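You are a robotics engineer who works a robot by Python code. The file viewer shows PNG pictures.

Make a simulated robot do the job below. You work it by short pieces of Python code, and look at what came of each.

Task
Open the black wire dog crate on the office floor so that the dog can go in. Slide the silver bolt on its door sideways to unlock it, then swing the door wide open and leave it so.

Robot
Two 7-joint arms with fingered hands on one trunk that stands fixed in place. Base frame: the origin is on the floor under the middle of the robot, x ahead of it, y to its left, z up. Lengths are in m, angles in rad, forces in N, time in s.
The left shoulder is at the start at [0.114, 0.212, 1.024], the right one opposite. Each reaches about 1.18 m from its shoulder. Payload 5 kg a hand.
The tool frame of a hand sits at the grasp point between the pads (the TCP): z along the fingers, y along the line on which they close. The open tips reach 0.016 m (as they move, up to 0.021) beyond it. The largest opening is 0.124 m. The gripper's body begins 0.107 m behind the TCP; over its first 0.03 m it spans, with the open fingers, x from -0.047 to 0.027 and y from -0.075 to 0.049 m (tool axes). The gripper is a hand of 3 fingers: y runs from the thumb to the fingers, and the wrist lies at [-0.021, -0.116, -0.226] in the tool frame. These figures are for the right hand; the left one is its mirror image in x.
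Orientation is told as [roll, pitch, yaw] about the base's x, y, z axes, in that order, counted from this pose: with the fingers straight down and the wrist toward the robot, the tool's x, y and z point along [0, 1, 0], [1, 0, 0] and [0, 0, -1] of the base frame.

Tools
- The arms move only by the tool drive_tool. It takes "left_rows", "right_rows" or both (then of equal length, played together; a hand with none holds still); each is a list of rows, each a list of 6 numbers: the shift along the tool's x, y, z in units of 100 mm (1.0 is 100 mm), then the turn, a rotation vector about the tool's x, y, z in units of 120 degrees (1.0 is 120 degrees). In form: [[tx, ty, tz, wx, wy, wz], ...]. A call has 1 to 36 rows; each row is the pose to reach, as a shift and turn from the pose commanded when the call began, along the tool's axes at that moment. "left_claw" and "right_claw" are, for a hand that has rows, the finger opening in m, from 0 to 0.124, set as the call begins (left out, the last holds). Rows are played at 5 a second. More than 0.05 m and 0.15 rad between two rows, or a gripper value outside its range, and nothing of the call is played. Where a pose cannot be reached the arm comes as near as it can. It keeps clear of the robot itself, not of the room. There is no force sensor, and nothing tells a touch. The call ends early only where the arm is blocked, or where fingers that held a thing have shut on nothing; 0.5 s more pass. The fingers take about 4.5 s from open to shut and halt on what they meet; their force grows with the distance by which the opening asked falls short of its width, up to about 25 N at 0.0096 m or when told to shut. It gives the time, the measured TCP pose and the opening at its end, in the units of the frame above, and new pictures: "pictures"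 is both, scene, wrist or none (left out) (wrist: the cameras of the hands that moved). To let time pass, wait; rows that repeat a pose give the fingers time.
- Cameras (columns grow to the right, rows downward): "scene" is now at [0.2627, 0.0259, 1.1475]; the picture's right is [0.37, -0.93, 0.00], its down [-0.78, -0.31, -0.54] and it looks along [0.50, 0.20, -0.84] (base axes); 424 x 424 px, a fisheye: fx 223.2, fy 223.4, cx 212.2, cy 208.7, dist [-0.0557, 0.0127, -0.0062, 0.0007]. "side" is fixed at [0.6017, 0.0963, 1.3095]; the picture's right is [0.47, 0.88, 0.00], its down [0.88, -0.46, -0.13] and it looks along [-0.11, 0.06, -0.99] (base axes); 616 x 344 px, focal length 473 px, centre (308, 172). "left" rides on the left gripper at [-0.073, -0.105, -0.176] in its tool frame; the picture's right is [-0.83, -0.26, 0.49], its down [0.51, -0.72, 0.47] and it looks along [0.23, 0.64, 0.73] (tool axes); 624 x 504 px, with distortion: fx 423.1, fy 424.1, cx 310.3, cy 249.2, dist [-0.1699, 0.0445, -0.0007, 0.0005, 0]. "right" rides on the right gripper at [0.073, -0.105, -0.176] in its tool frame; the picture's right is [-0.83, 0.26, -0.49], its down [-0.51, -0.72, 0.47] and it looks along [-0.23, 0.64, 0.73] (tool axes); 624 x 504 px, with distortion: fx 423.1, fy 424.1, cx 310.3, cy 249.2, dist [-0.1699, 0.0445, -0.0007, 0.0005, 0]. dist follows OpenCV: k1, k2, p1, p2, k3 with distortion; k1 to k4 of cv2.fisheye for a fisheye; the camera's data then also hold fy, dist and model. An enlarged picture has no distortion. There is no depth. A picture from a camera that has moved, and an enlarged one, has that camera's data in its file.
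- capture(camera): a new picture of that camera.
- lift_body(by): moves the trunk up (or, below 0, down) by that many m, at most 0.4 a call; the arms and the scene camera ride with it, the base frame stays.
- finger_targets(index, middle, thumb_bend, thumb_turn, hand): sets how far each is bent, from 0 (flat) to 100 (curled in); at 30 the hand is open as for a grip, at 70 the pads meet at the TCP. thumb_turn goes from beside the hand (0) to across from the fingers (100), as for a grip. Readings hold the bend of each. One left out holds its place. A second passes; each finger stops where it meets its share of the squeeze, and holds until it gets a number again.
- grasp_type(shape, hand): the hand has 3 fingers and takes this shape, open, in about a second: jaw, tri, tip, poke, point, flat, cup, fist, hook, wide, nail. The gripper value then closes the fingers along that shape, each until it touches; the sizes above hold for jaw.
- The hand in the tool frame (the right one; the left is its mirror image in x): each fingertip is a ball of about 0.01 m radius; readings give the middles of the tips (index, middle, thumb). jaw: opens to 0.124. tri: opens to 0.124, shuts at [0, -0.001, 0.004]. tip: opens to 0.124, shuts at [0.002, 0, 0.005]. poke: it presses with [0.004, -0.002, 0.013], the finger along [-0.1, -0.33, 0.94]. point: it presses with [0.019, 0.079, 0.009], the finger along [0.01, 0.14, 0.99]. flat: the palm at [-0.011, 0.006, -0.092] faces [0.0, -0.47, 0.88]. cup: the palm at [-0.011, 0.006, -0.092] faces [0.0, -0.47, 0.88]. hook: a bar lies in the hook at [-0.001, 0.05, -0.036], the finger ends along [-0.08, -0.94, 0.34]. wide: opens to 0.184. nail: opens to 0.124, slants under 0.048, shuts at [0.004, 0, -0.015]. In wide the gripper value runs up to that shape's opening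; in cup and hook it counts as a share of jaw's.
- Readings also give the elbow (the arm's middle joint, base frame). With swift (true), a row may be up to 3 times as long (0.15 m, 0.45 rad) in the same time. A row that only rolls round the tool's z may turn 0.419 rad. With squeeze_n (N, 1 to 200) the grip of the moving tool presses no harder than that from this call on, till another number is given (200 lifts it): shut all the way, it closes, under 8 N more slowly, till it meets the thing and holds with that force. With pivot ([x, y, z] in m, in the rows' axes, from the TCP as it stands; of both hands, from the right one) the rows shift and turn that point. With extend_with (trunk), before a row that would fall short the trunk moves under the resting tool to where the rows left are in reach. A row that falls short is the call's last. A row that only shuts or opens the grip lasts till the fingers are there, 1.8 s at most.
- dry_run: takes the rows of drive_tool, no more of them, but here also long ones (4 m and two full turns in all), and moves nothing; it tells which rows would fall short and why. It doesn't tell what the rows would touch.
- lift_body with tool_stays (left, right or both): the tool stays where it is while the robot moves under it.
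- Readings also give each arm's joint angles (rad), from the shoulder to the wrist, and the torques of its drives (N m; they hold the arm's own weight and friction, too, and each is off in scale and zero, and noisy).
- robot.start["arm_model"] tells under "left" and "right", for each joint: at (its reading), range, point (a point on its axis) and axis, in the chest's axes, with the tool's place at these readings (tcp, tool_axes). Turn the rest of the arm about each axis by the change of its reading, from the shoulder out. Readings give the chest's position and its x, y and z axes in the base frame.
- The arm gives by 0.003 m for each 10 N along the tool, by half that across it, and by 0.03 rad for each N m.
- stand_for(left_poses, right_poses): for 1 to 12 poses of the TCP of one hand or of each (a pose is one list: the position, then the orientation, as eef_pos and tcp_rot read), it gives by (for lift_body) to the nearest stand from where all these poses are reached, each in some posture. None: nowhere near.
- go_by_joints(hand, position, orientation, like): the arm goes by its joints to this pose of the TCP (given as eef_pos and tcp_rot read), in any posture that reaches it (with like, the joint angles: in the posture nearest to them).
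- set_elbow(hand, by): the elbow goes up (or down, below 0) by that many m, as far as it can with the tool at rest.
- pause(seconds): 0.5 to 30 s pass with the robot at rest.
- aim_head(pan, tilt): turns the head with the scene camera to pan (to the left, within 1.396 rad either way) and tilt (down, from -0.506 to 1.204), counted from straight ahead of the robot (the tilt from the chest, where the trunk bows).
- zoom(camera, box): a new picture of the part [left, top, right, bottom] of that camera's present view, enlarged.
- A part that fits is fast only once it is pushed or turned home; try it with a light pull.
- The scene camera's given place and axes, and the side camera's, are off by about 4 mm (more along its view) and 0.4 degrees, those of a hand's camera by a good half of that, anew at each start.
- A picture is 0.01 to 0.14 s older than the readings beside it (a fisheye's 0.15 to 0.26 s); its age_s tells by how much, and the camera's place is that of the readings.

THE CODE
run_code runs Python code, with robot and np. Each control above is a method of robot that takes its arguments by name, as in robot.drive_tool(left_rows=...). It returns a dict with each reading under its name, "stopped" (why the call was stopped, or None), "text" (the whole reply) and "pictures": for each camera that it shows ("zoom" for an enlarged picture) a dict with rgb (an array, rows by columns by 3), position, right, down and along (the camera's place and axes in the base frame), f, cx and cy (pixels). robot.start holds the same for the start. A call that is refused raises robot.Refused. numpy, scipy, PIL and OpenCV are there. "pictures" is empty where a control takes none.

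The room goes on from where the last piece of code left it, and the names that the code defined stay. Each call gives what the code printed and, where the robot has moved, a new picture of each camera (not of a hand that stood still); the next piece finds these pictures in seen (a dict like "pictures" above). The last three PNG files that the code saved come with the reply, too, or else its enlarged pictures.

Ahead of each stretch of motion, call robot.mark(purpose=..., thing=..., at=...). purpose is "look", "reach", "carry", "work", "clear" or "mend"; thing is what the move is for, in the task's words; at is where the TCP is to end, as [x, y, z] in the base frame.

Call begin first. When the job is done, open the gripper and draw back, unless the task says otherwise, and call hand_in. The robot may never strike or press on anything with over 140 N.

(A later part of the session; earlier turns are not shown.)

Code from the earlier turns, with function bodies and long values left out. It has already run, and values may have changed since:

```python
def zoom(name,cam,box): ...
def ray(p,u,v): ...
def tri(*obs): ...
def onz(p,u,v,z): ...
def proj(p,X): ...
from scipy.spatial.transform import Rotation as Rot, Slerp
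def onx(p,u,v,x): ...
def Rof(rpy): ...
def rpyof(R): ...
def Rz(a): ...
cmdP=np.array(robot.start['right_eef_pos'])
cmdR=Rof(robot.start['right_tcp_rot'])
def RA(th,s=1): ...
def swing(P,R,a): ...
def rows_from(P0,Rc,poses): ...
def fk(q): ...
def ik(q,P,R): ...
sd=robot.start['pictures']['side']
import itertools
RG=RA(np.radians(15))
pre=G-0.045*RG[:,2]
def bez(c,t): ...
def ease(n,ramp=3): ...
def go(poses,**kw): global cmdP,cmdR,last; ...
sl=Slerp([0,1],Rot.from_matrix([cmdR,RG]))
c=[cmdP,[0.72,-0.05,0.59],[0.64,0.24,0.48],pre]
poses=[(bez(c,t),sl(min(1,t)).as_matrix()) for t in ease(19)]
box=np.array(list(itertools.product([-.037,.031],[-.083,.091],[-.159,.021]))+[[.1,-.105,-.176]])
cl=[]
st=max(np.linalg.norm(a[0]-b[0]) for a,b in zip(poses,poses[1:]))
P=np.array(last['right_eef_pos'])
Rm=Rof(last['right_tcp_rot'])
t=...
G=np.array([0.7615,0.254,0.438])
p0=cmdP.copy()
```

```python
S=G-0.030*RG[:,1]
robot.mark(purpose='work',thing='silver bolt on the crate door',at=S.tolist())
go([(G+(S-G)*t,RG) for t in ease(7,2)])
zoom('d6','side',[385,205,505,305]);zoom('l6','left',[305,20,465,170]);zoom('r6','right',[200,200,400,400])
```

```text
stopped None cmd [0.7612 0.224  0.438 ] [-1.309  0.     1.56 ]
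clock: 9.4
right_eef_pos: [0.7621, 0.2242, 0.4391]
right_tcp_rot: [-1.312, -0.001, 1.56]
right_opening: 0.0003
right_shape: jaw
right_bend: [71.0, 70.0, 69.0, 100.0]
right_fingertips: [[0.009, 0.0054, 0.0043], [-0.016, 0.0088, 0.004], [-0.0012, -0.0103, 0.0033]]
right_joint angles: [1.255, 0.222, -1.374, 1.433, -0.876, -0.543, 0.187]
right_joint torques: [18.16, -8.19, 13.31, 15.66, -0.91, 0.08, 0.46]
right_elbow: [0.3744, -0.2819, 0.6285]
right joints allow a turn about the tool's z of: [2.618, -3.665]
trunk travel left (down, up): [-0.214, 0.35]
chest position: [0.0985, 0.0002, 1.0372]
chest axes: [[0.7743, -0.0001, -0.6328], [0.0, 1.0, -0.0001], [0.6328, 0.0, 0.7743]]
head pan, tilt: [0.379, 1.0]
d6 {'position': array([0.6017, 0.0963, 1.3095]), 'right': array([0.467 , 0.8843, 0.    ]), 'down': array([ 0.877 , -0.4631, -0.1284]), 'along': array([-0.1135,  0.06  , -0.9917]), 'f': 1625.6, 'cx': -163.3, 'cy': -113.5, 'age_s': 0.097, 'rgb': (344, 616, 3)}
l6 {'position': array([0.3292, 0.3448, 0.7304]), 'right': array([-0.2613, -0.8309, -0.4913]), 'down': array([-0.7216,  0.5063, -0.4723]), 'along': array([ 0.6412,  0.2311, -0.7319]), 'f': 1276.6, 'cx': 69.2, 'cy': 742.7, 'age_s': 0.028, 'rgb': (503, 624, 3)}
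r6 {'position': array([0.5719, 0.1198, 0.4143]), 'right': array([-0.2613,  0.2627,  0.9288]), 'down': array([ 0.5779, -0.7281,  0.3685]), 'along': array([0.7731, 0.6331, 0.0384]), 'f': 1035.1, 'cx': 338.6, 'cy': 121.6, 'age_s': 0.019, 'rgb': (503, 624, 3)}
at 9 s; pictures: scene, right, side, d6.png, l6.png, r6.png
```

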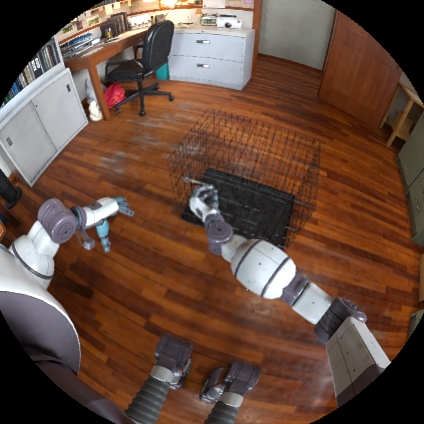

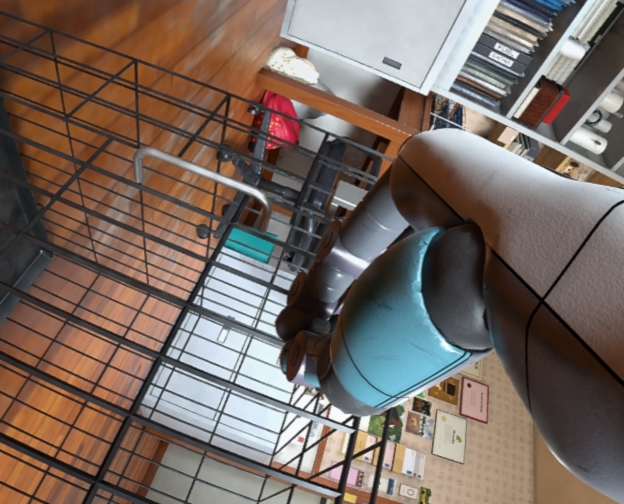

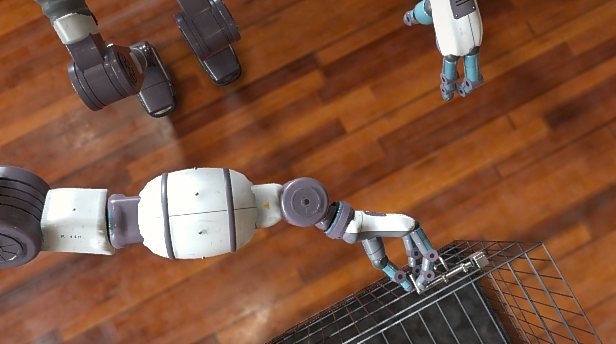

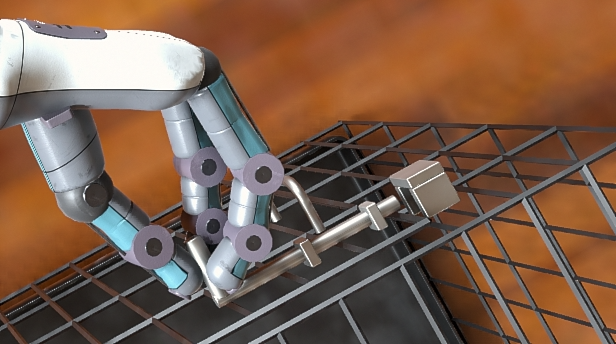

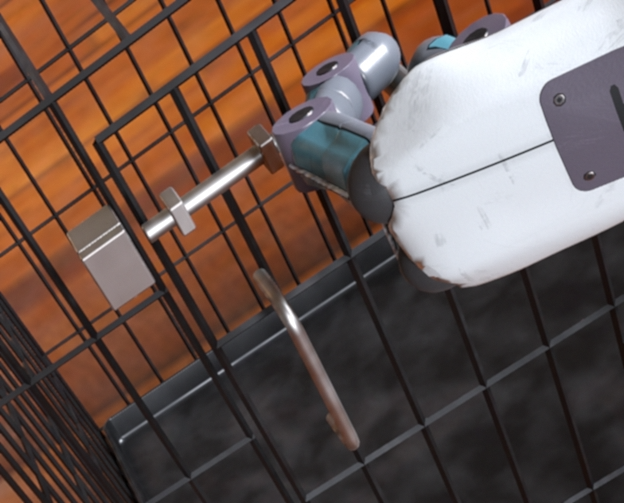

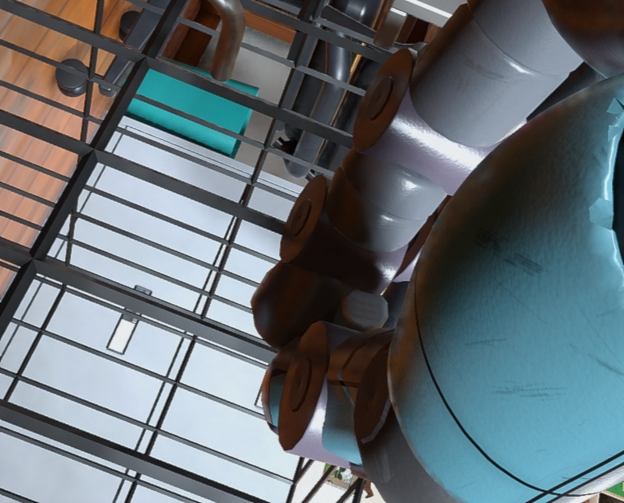

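```python
A1=np.radians(25)
robot.mark(purpose='work',thing='crate door',at=swing(S,RG,A1)[0].tolist())
go([swing(S,RG,A1*t) for t in ease(10,3)])
zoom('d7','side',[280,140,510,320]);zoom('l7','left',[305,20,560,250]);zoom('r7','right',[200,200,400,400])
```

```text
stopped None cmd [0.6394 0.1833 0.438 ] [-1.309  0.     1.996]
clock: 11.8
right_eef_pos: [0.6387, 0.1833, 0.4375]
right_tcp_rot: [-1.318, 0.005, 1.996]
right_opening: 0.0003
right_shape: jaw
right_bend: [71.0, 70.0, 70.0, 100.0]
right_fingertips: [[0.0082, 0.005, 0.0054], [-0.0162, 0.0074, 0.0035], [0.0004, -0.0086, 0.0034]]
right_joint angles: [1.173, 0.482, -1.368, 1.689, -1.04, -0.127, 0.232]
right_joint torques: [17.18, -5.29, 15.63, 21.41, -0.57, 0.34, 0.31]
right_elbow: [0.3262, -0.4011, 0.6399]
right joints allow a turn about the tool's z of: [0.0, -3.316]
trunk travel left (down, up): [-0.214, 0.35]
chest position: [0.0984, 0.0007, 1.0365]
chest axes: [[0.7739, -0.0002, -0.6333], [0.0, 1.0, -0.0002], [0.6333, 0.0001, 0.7739]]
head pan, tilt: [0.379, 1.0]
d7 {'position': array([0.6017, 0.0963, 1.3095]), 'right': array([0.467 , 0.8843, 0.    ]), 'down': array([ 0.877 , -0.4631, -0.1284]), 'along': array([-0.1135,  0.06  , -0.9917]), 'f': 903.1, 'cx': 141.7, 'cy': 61.2, 'age_s': 0.09, 'rgb': (344, 616, 3)}
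l7 {'position': array([0.3296, 0.3449, 0.7302]), 'right': array([-0.2616, -0.8309, -0.491 ]), 'down': array([-0.7218,  0.5062, -0.472 ]), 'along': array([ 0.6407,  0.2309, -0.7323]), 'f': 830.1, 'cx': 43.8, 'cy': 501.1, 'age_s': 0.02, 'rgb': (503, 624, 3)}
r7 {'position': array([0.5112, 0.0094, 0.4124]), 'right': array([-0.3553,  0.132 ,  0.9254]), 'down': array([ 0.8286, -0.4136,  0.3771]), 'along': array([0.4326, 0.9008, 0.0375]), 'f': 1035.1, 'cx': 338.6, 'cy': 121.6, 'age_s': 0.044, 'rgb': (503, 624, 3)}
at 12 s; pictures: scene, right, side, d7.png, l7.png, r7.png
```

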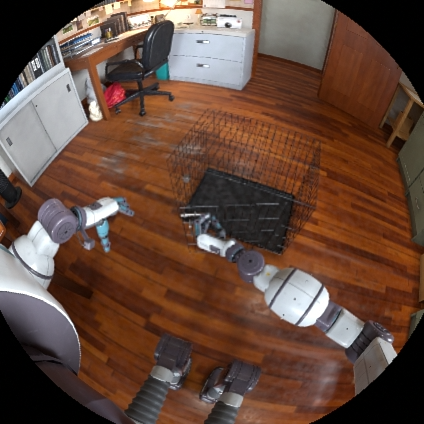

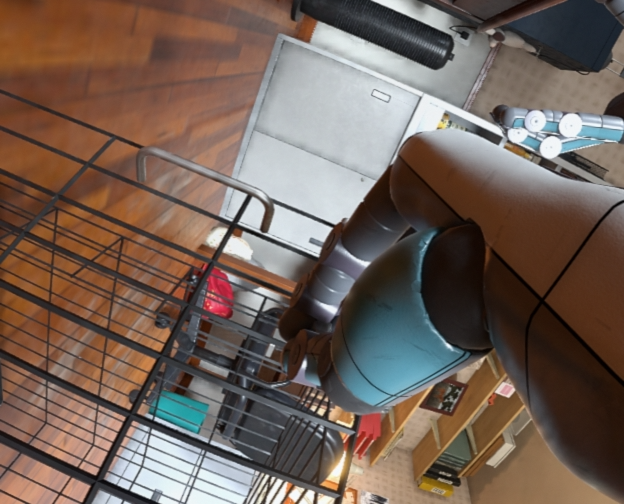

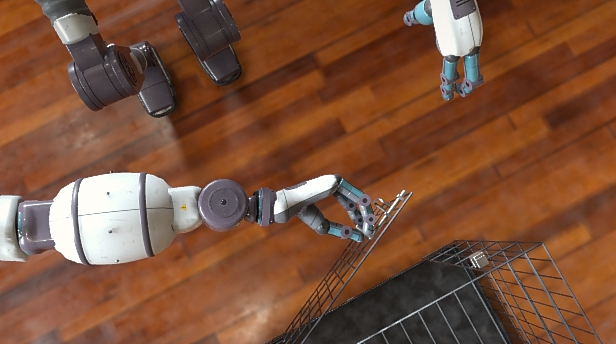

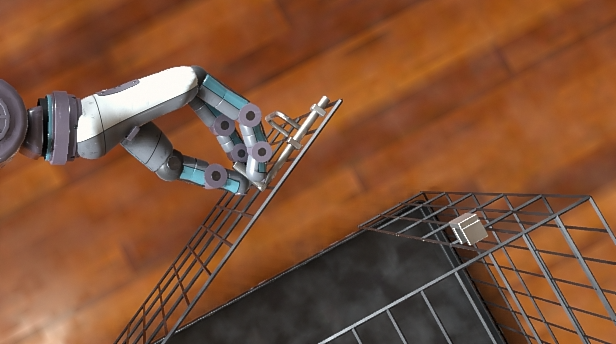

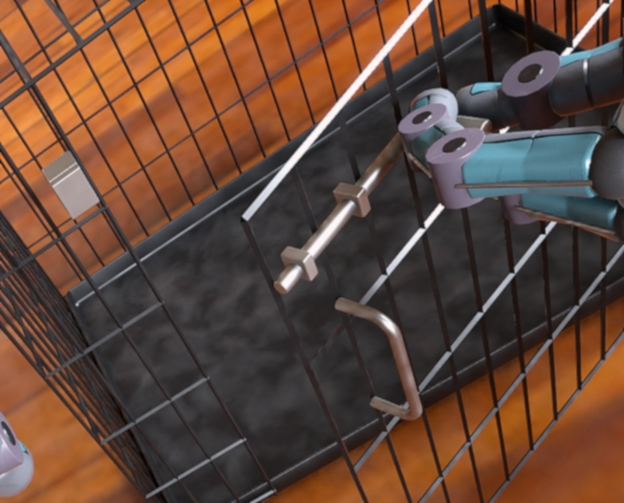

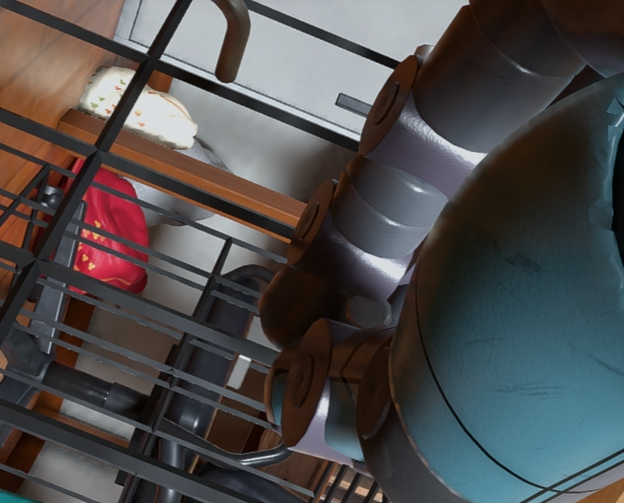

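```python
A2=np.radians(100)
poses=[swing(S,RG,A1+(A2-A1)*t) for t in ease(25,3)]
t=robot.dry_run(right_rows=rows_from(cmdP,cmdR,poses))['text'];print(t)
if 'every row' in t:
    robot.mark(purpose='work',thing='crate door',at=poses[-1][0].tolist())
    go(poses)
    zoom('d8','side',[60,60,330,344]);zoom('s8','scene',[155,100,355,335]);zoom('r8','right',[200,200,400,400])
```

```text
every row is in reach
right fingertips at the last pose, as now bent (base frame): [[0.501, -0.15, 0.429], [0.497, -0.146, 0.453], [0.515, -0.148, 0.438]]
stopped None cmd [ 0.5068 -0.1526  0.438 ] [-1.309  0.    -2.978]
clock: 17.3
right_eef_pos: [0.5057, -0.1491, 0.4375]
right_tcp_rot: [-1.319, 0.0, -2.978]
right_opening: 0.0003
right_shape: jaw
right_bend: [70.0, 70.0, 70.0, 100.0]
right_fingertips: [[0.0071, 0.005, 0.0044], [-0.0162, 0.0088, 0.0053], [0.0004, -0.0086, 0.0034]]
right_joint angles: [1.229, 0.789, -1.127, 1.382, -0.918, 1.702, -0.34]
right_joint torques: [19.19, 16.19, 16.27, 8.31, 1.81, 2.14, 0.51]
right_elbow: [0.3132, -0.5268, 0.7262]
right joints allow a turn about the tool's z of: [4.363, -2.443]
trunk travel left (down, up): [-0.214, 0.35]
chest position: [0.098, 0.0006, 1.0368]
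chest axes: [[0.7743, -0.0001, -0.6329], [0.0, 1.0, -0.0001], [0.6329, 0.0001, 0.7743]]
head pan, tilt: [0.379, 1.0]
d8 {'position': array([0.6017, 0.0963, 1.3095]), 'right': array([0.467 , 0.8843, 0.    ]), 'down': array([ 0.877 , -0.4631, -0.1284]), 'along': array([-0.1135,  0.06  , -0.9917]), 'f': 572.4, 'cx': 373.1, 'cy': 135.7, 'age_s': 0.106, 'rgb': (344, 616, 3)}
s8 {'position': array([0.2629, 0.0261, 1.1478]), 'right': array([ 0.3691, -0.9294,  0.    ]), 'down': array([-0.782 , -0.3105, -0.5404]), 'along': array([ 0.5023,  0.1994, -0.8414]), 'f': 286.6, 'cx': 123.2, 'cy': 190.3, 'age_s': 0.219, 'rgb': (424, 424, 3)}
r8 {'position': array([ 0.6399, -0.3189,  0.4129]), 'right': array([-0.2143, -0.309 ,  0.9266]), 'down': array([0.6163, 0.6932, 0.3737]), 'along': array([-0.7578,  0.6512,  0.042 ]), 'f': 1035.1, 'cx': 338.6, 'cy': 121.6, 'age_s': 0.027, 'rgb': (503, 624, 3)}
at 17 s; pictures: scene, right, side, d8.png, s8.png, r8.png
```

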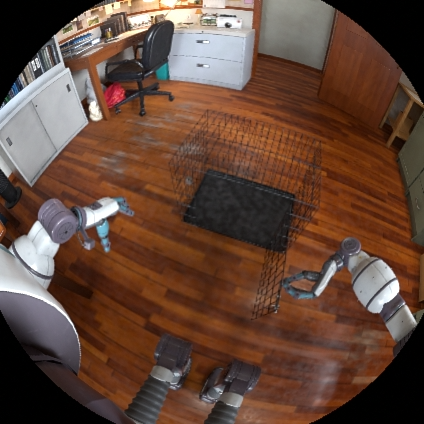

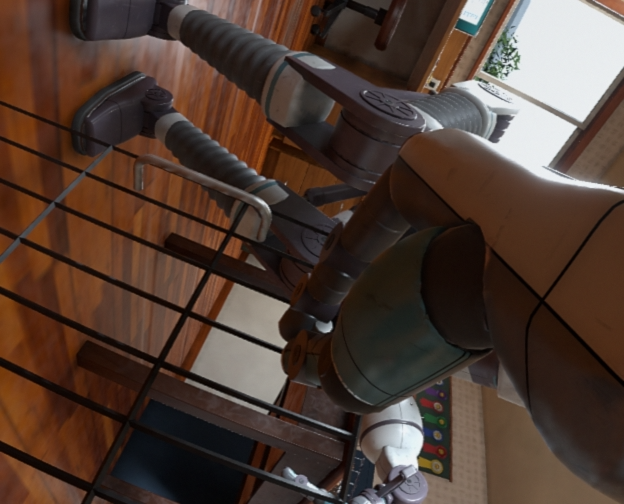

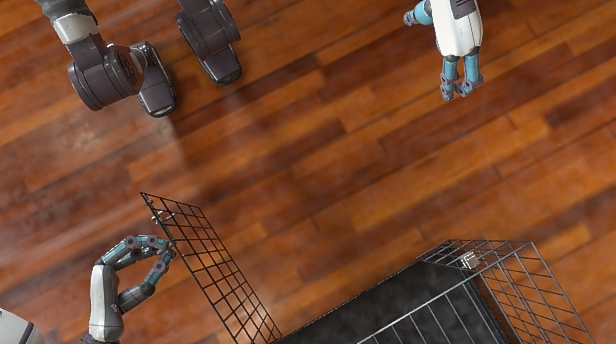

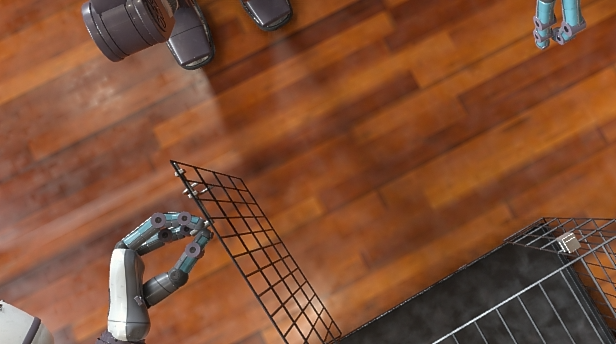

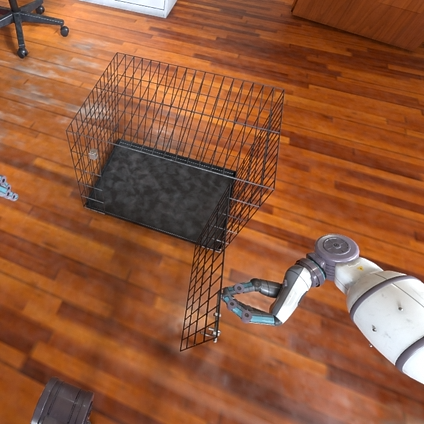

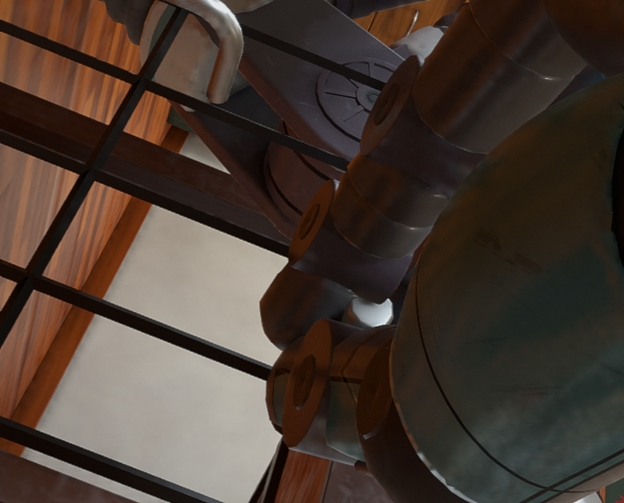

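```python
sd2=seen['side']
print('FL top before',onz(sd,543,242,0.501),'after',onz(sd2,532,242,0.501))
zoom('s9','scene',[160,100,330,270]);zoom('s10','scene',[262,180,327,258]);zoom('d9','side',[385,205,505,305])
print('before',[onz('s1',u,v,0.501) for u,v in[(25,178),(111,59),(374,121)]],onz('s5',316,153,0.501))
print('after',[onz('s8',u,v,0.501) for u,v in[(66,130),(117,52),(284,90),(274,190)]])
print('door free top',onz(sd2,140,192,0.481),onz('s8',217,339,0.481),'door top line',onz(sd2,233,341,0.481))
print('front top line after',onz(sd2,361,343,0.501),onz(sd2,532,242,0.501))
```

```text
FL top before [0.8006 0.4412 0.501 ] after [0.7919 0.4247 0.501 ]
s9 {'position': array([0.2629, 0.0261, 1.1478]), 'right': array([ 0.3691, -0.9294,  0.    ]), 'down': array([-0.782 , -0.3105, -0.5404]), 'along': array([ 0.5023,  0.1994, -0.8414]), 'f': 452.8, 'cx': 120.2, 'cy': 279.0, 'age_s': 0.219, 'rgb': (424, 424, 3)}
s10 {'position': array([0.2629, 0.0261, 1.1478]), 'right': array([ 0.3691, -0.9294,  0.    ]), 'down': array([-0.782 , -0.3105, -0.5404]), 'along': array([ 0.5023,  0.1994, -0.8414]), 'f': 1069.0, 'cx': -224.2, 'cy': 154.2, 'age_s': 0.219, 'rgb': (424, 424, 3)}
d9 {'position': array([0.6017, 0.0963, 1.3095]), 'right': array([0.467 , 0.8843, 0.    ]), 'down': array([ 0.877 , -0.4631, -0.1284]), 'along': array([-0.1135,  0.06  , -0.9917]), 'f': 1625.6, 'cx': -163.3, 'cy': -113.5, 'age_s': 0.106, 'rgb': (344, 616, 3)}
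before [array([0.8005, 0.4422, 0.501 ]), array([1.2407, 0.4384, 0.501 ]), array([ 1.2358, -0.1855,  0.501 ])] [ 0.7932 -0.1814  0.501 ]
after [array([0.7901, 0.4263, 0.501 ]), array([1.2339, 0.4375, 0.501 ]), array([ 1.2377, -0.1855,  0.501 ]), array([ 0.7993, -0.1964,  0.501 ])]
door free top [ 0.4003 -0.1313  0.481 ] [ 0.3921 -0.1319  0.481 ] door top line [ 0.7023 -0.1001  0.481 ]
front top line after [0.8012 0.0898 0.501 ] [0.7919 0.4247 0.501 ]
at 17 s; pictures: s9.png, s10.png, d9.png
```

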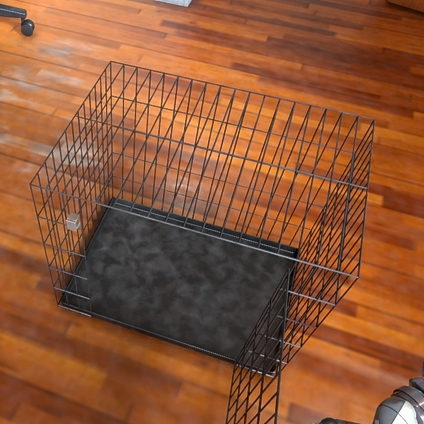

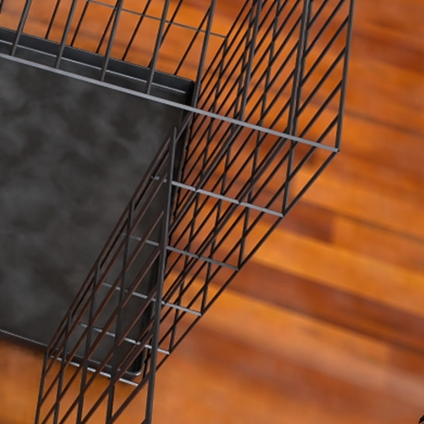

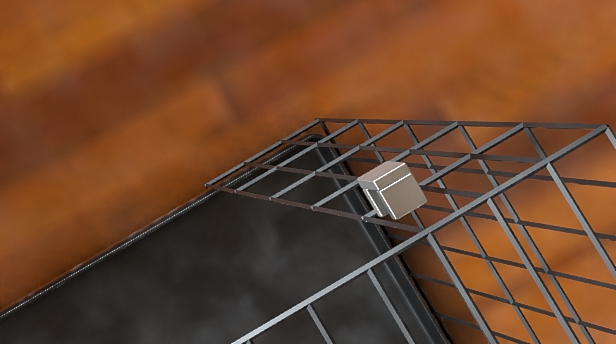

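```python
Re=cmdR.copy();rel=np.array([0.5060,-0.1490,0.438])
end=rel-0.11*Re[:,2]+[0,0,0.04]
back=[(bez([rel,rel-0.07*Re[:,2],end],t),Re) for t in ease(8,3)]
t=robot.dry_run(right_rows=rows_from(cmdP,cmdR,[(rel,Re)]+back))['text'];print(t)
robot.mark(purpose='clear',thing='crate door',at=end.tolist())
if 'every row' in t:
    go([(rel,Re)]*5+back,right_claw=0.045)
    zoom('d11','side',[60,60,330,344]);zoom('s11','scene',[155,100,355,335])
```

```text
every row is in reach
right fingertips at the last pose, as now bent (base frame): [[0.517, -0.251, 0.499], [0.513, -0.246, 0.521], [0.531, -0.249, 0.506]]
stopped None cmd [ 0.5233 -0.2538  0.5065] [-1.309  0.    -2.978]
clock: 20.3
right_eef_pos: [0.5226, -0.2542, 0.5078]
right_tcp_rot: [-1.309, 0.001, -2.979]
right_opening: 0.0453
right_shape: jaw
right_bend: [55.0, 55.0, 56.0, 100.0]
right_fingertips: [[0.0084, 0.0322, 0.005], [-0.0153, 0.0317, 0.0049], [0.0001, -0.0336, 0.0041]]
right_joint angles: [1.281, 0.951, -1.089, 1.419, -0.843, 1.829, -0.347]
right_joint torques: [16.25, 16.03, 15.11, 7.04, 1.16, 1.03, 0.44]
right_elbow: [0.2992, -0.5827, 0.7806]
right joints allow a turn about the tool's z of: [3.84, -2.793]
trunk travel left (down, up): [-0.214, 0.35]
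chest position: [0.0983, 0.0005, 1.0365]
chest axes: [[0.7739, 0.0, -0.6333], [0.0, 1.0, 0.0], [0.6333, 0.0, 0.7739]]
head pan, tilt: [0.379, 1.0]
d11 {'position': array([0.6017, 0.0963, 1.3095]), 'right': array([0.467 , 0.8843, 0.    ]), 'down': array([ 0.877 , -0.4631, -0.1284]), 'along': array([-0.1135,  0.06  , -0.9917]), 'f': 572.4, 'cx': 373.1, 'cy': 135.7, 'age_s': 0.096, 'rgb': (344, 616, 3)}
s11 {'position': array([0.2628, 0.026 , 1.1468]), 'right': array([ 0.369 , -0.9294,  0.    ]), 'down': array([-0.7818, -0.3104, -0.5408]), 'along': array([ 0.5026,  0.1995, -0.8412]), 'f': 286.6, 'cx': 123.2, 'cy': 190.3, 'age_s': 0.21, 'rgb': (424, 424, 3)}
at 20 s; pictures: scene, right, side, d11.png, s11.png
```

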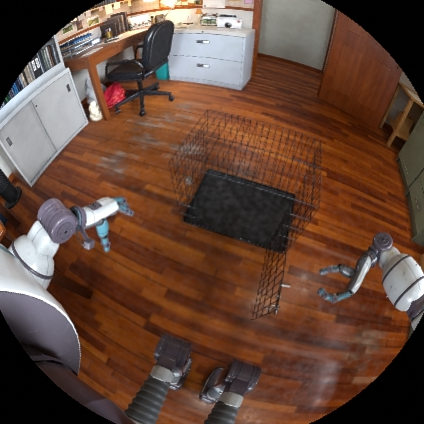

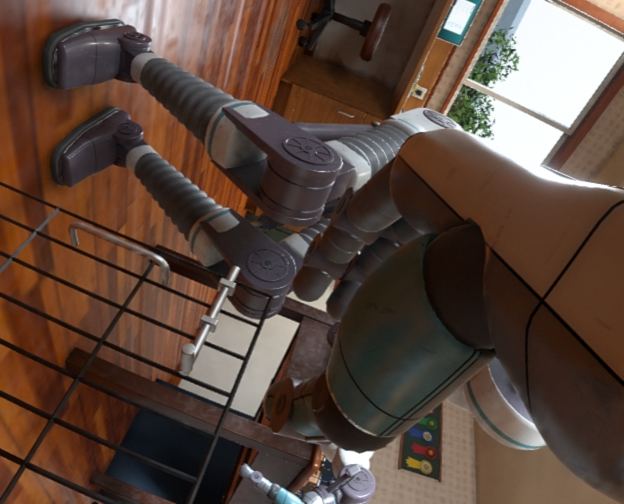

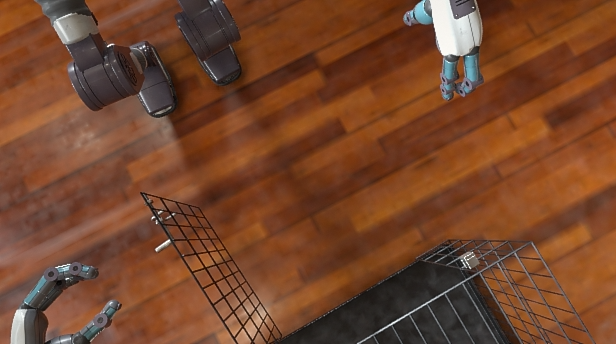

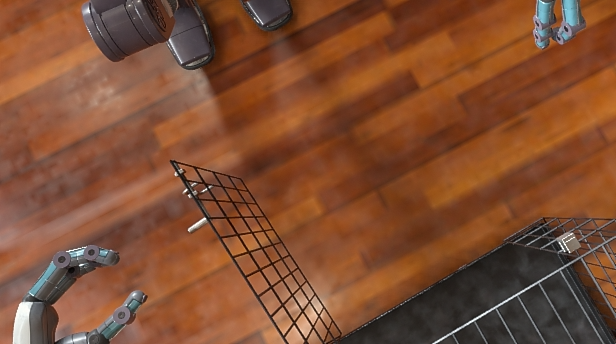

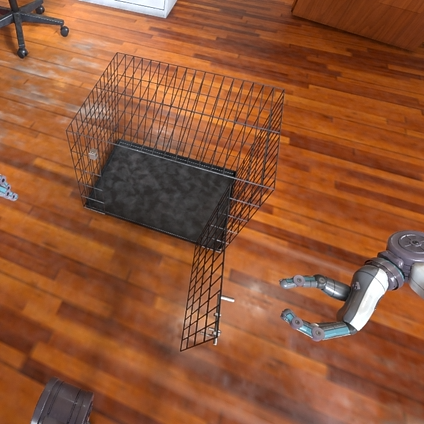

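Request:
hand_in()

```text
Handed in.
```

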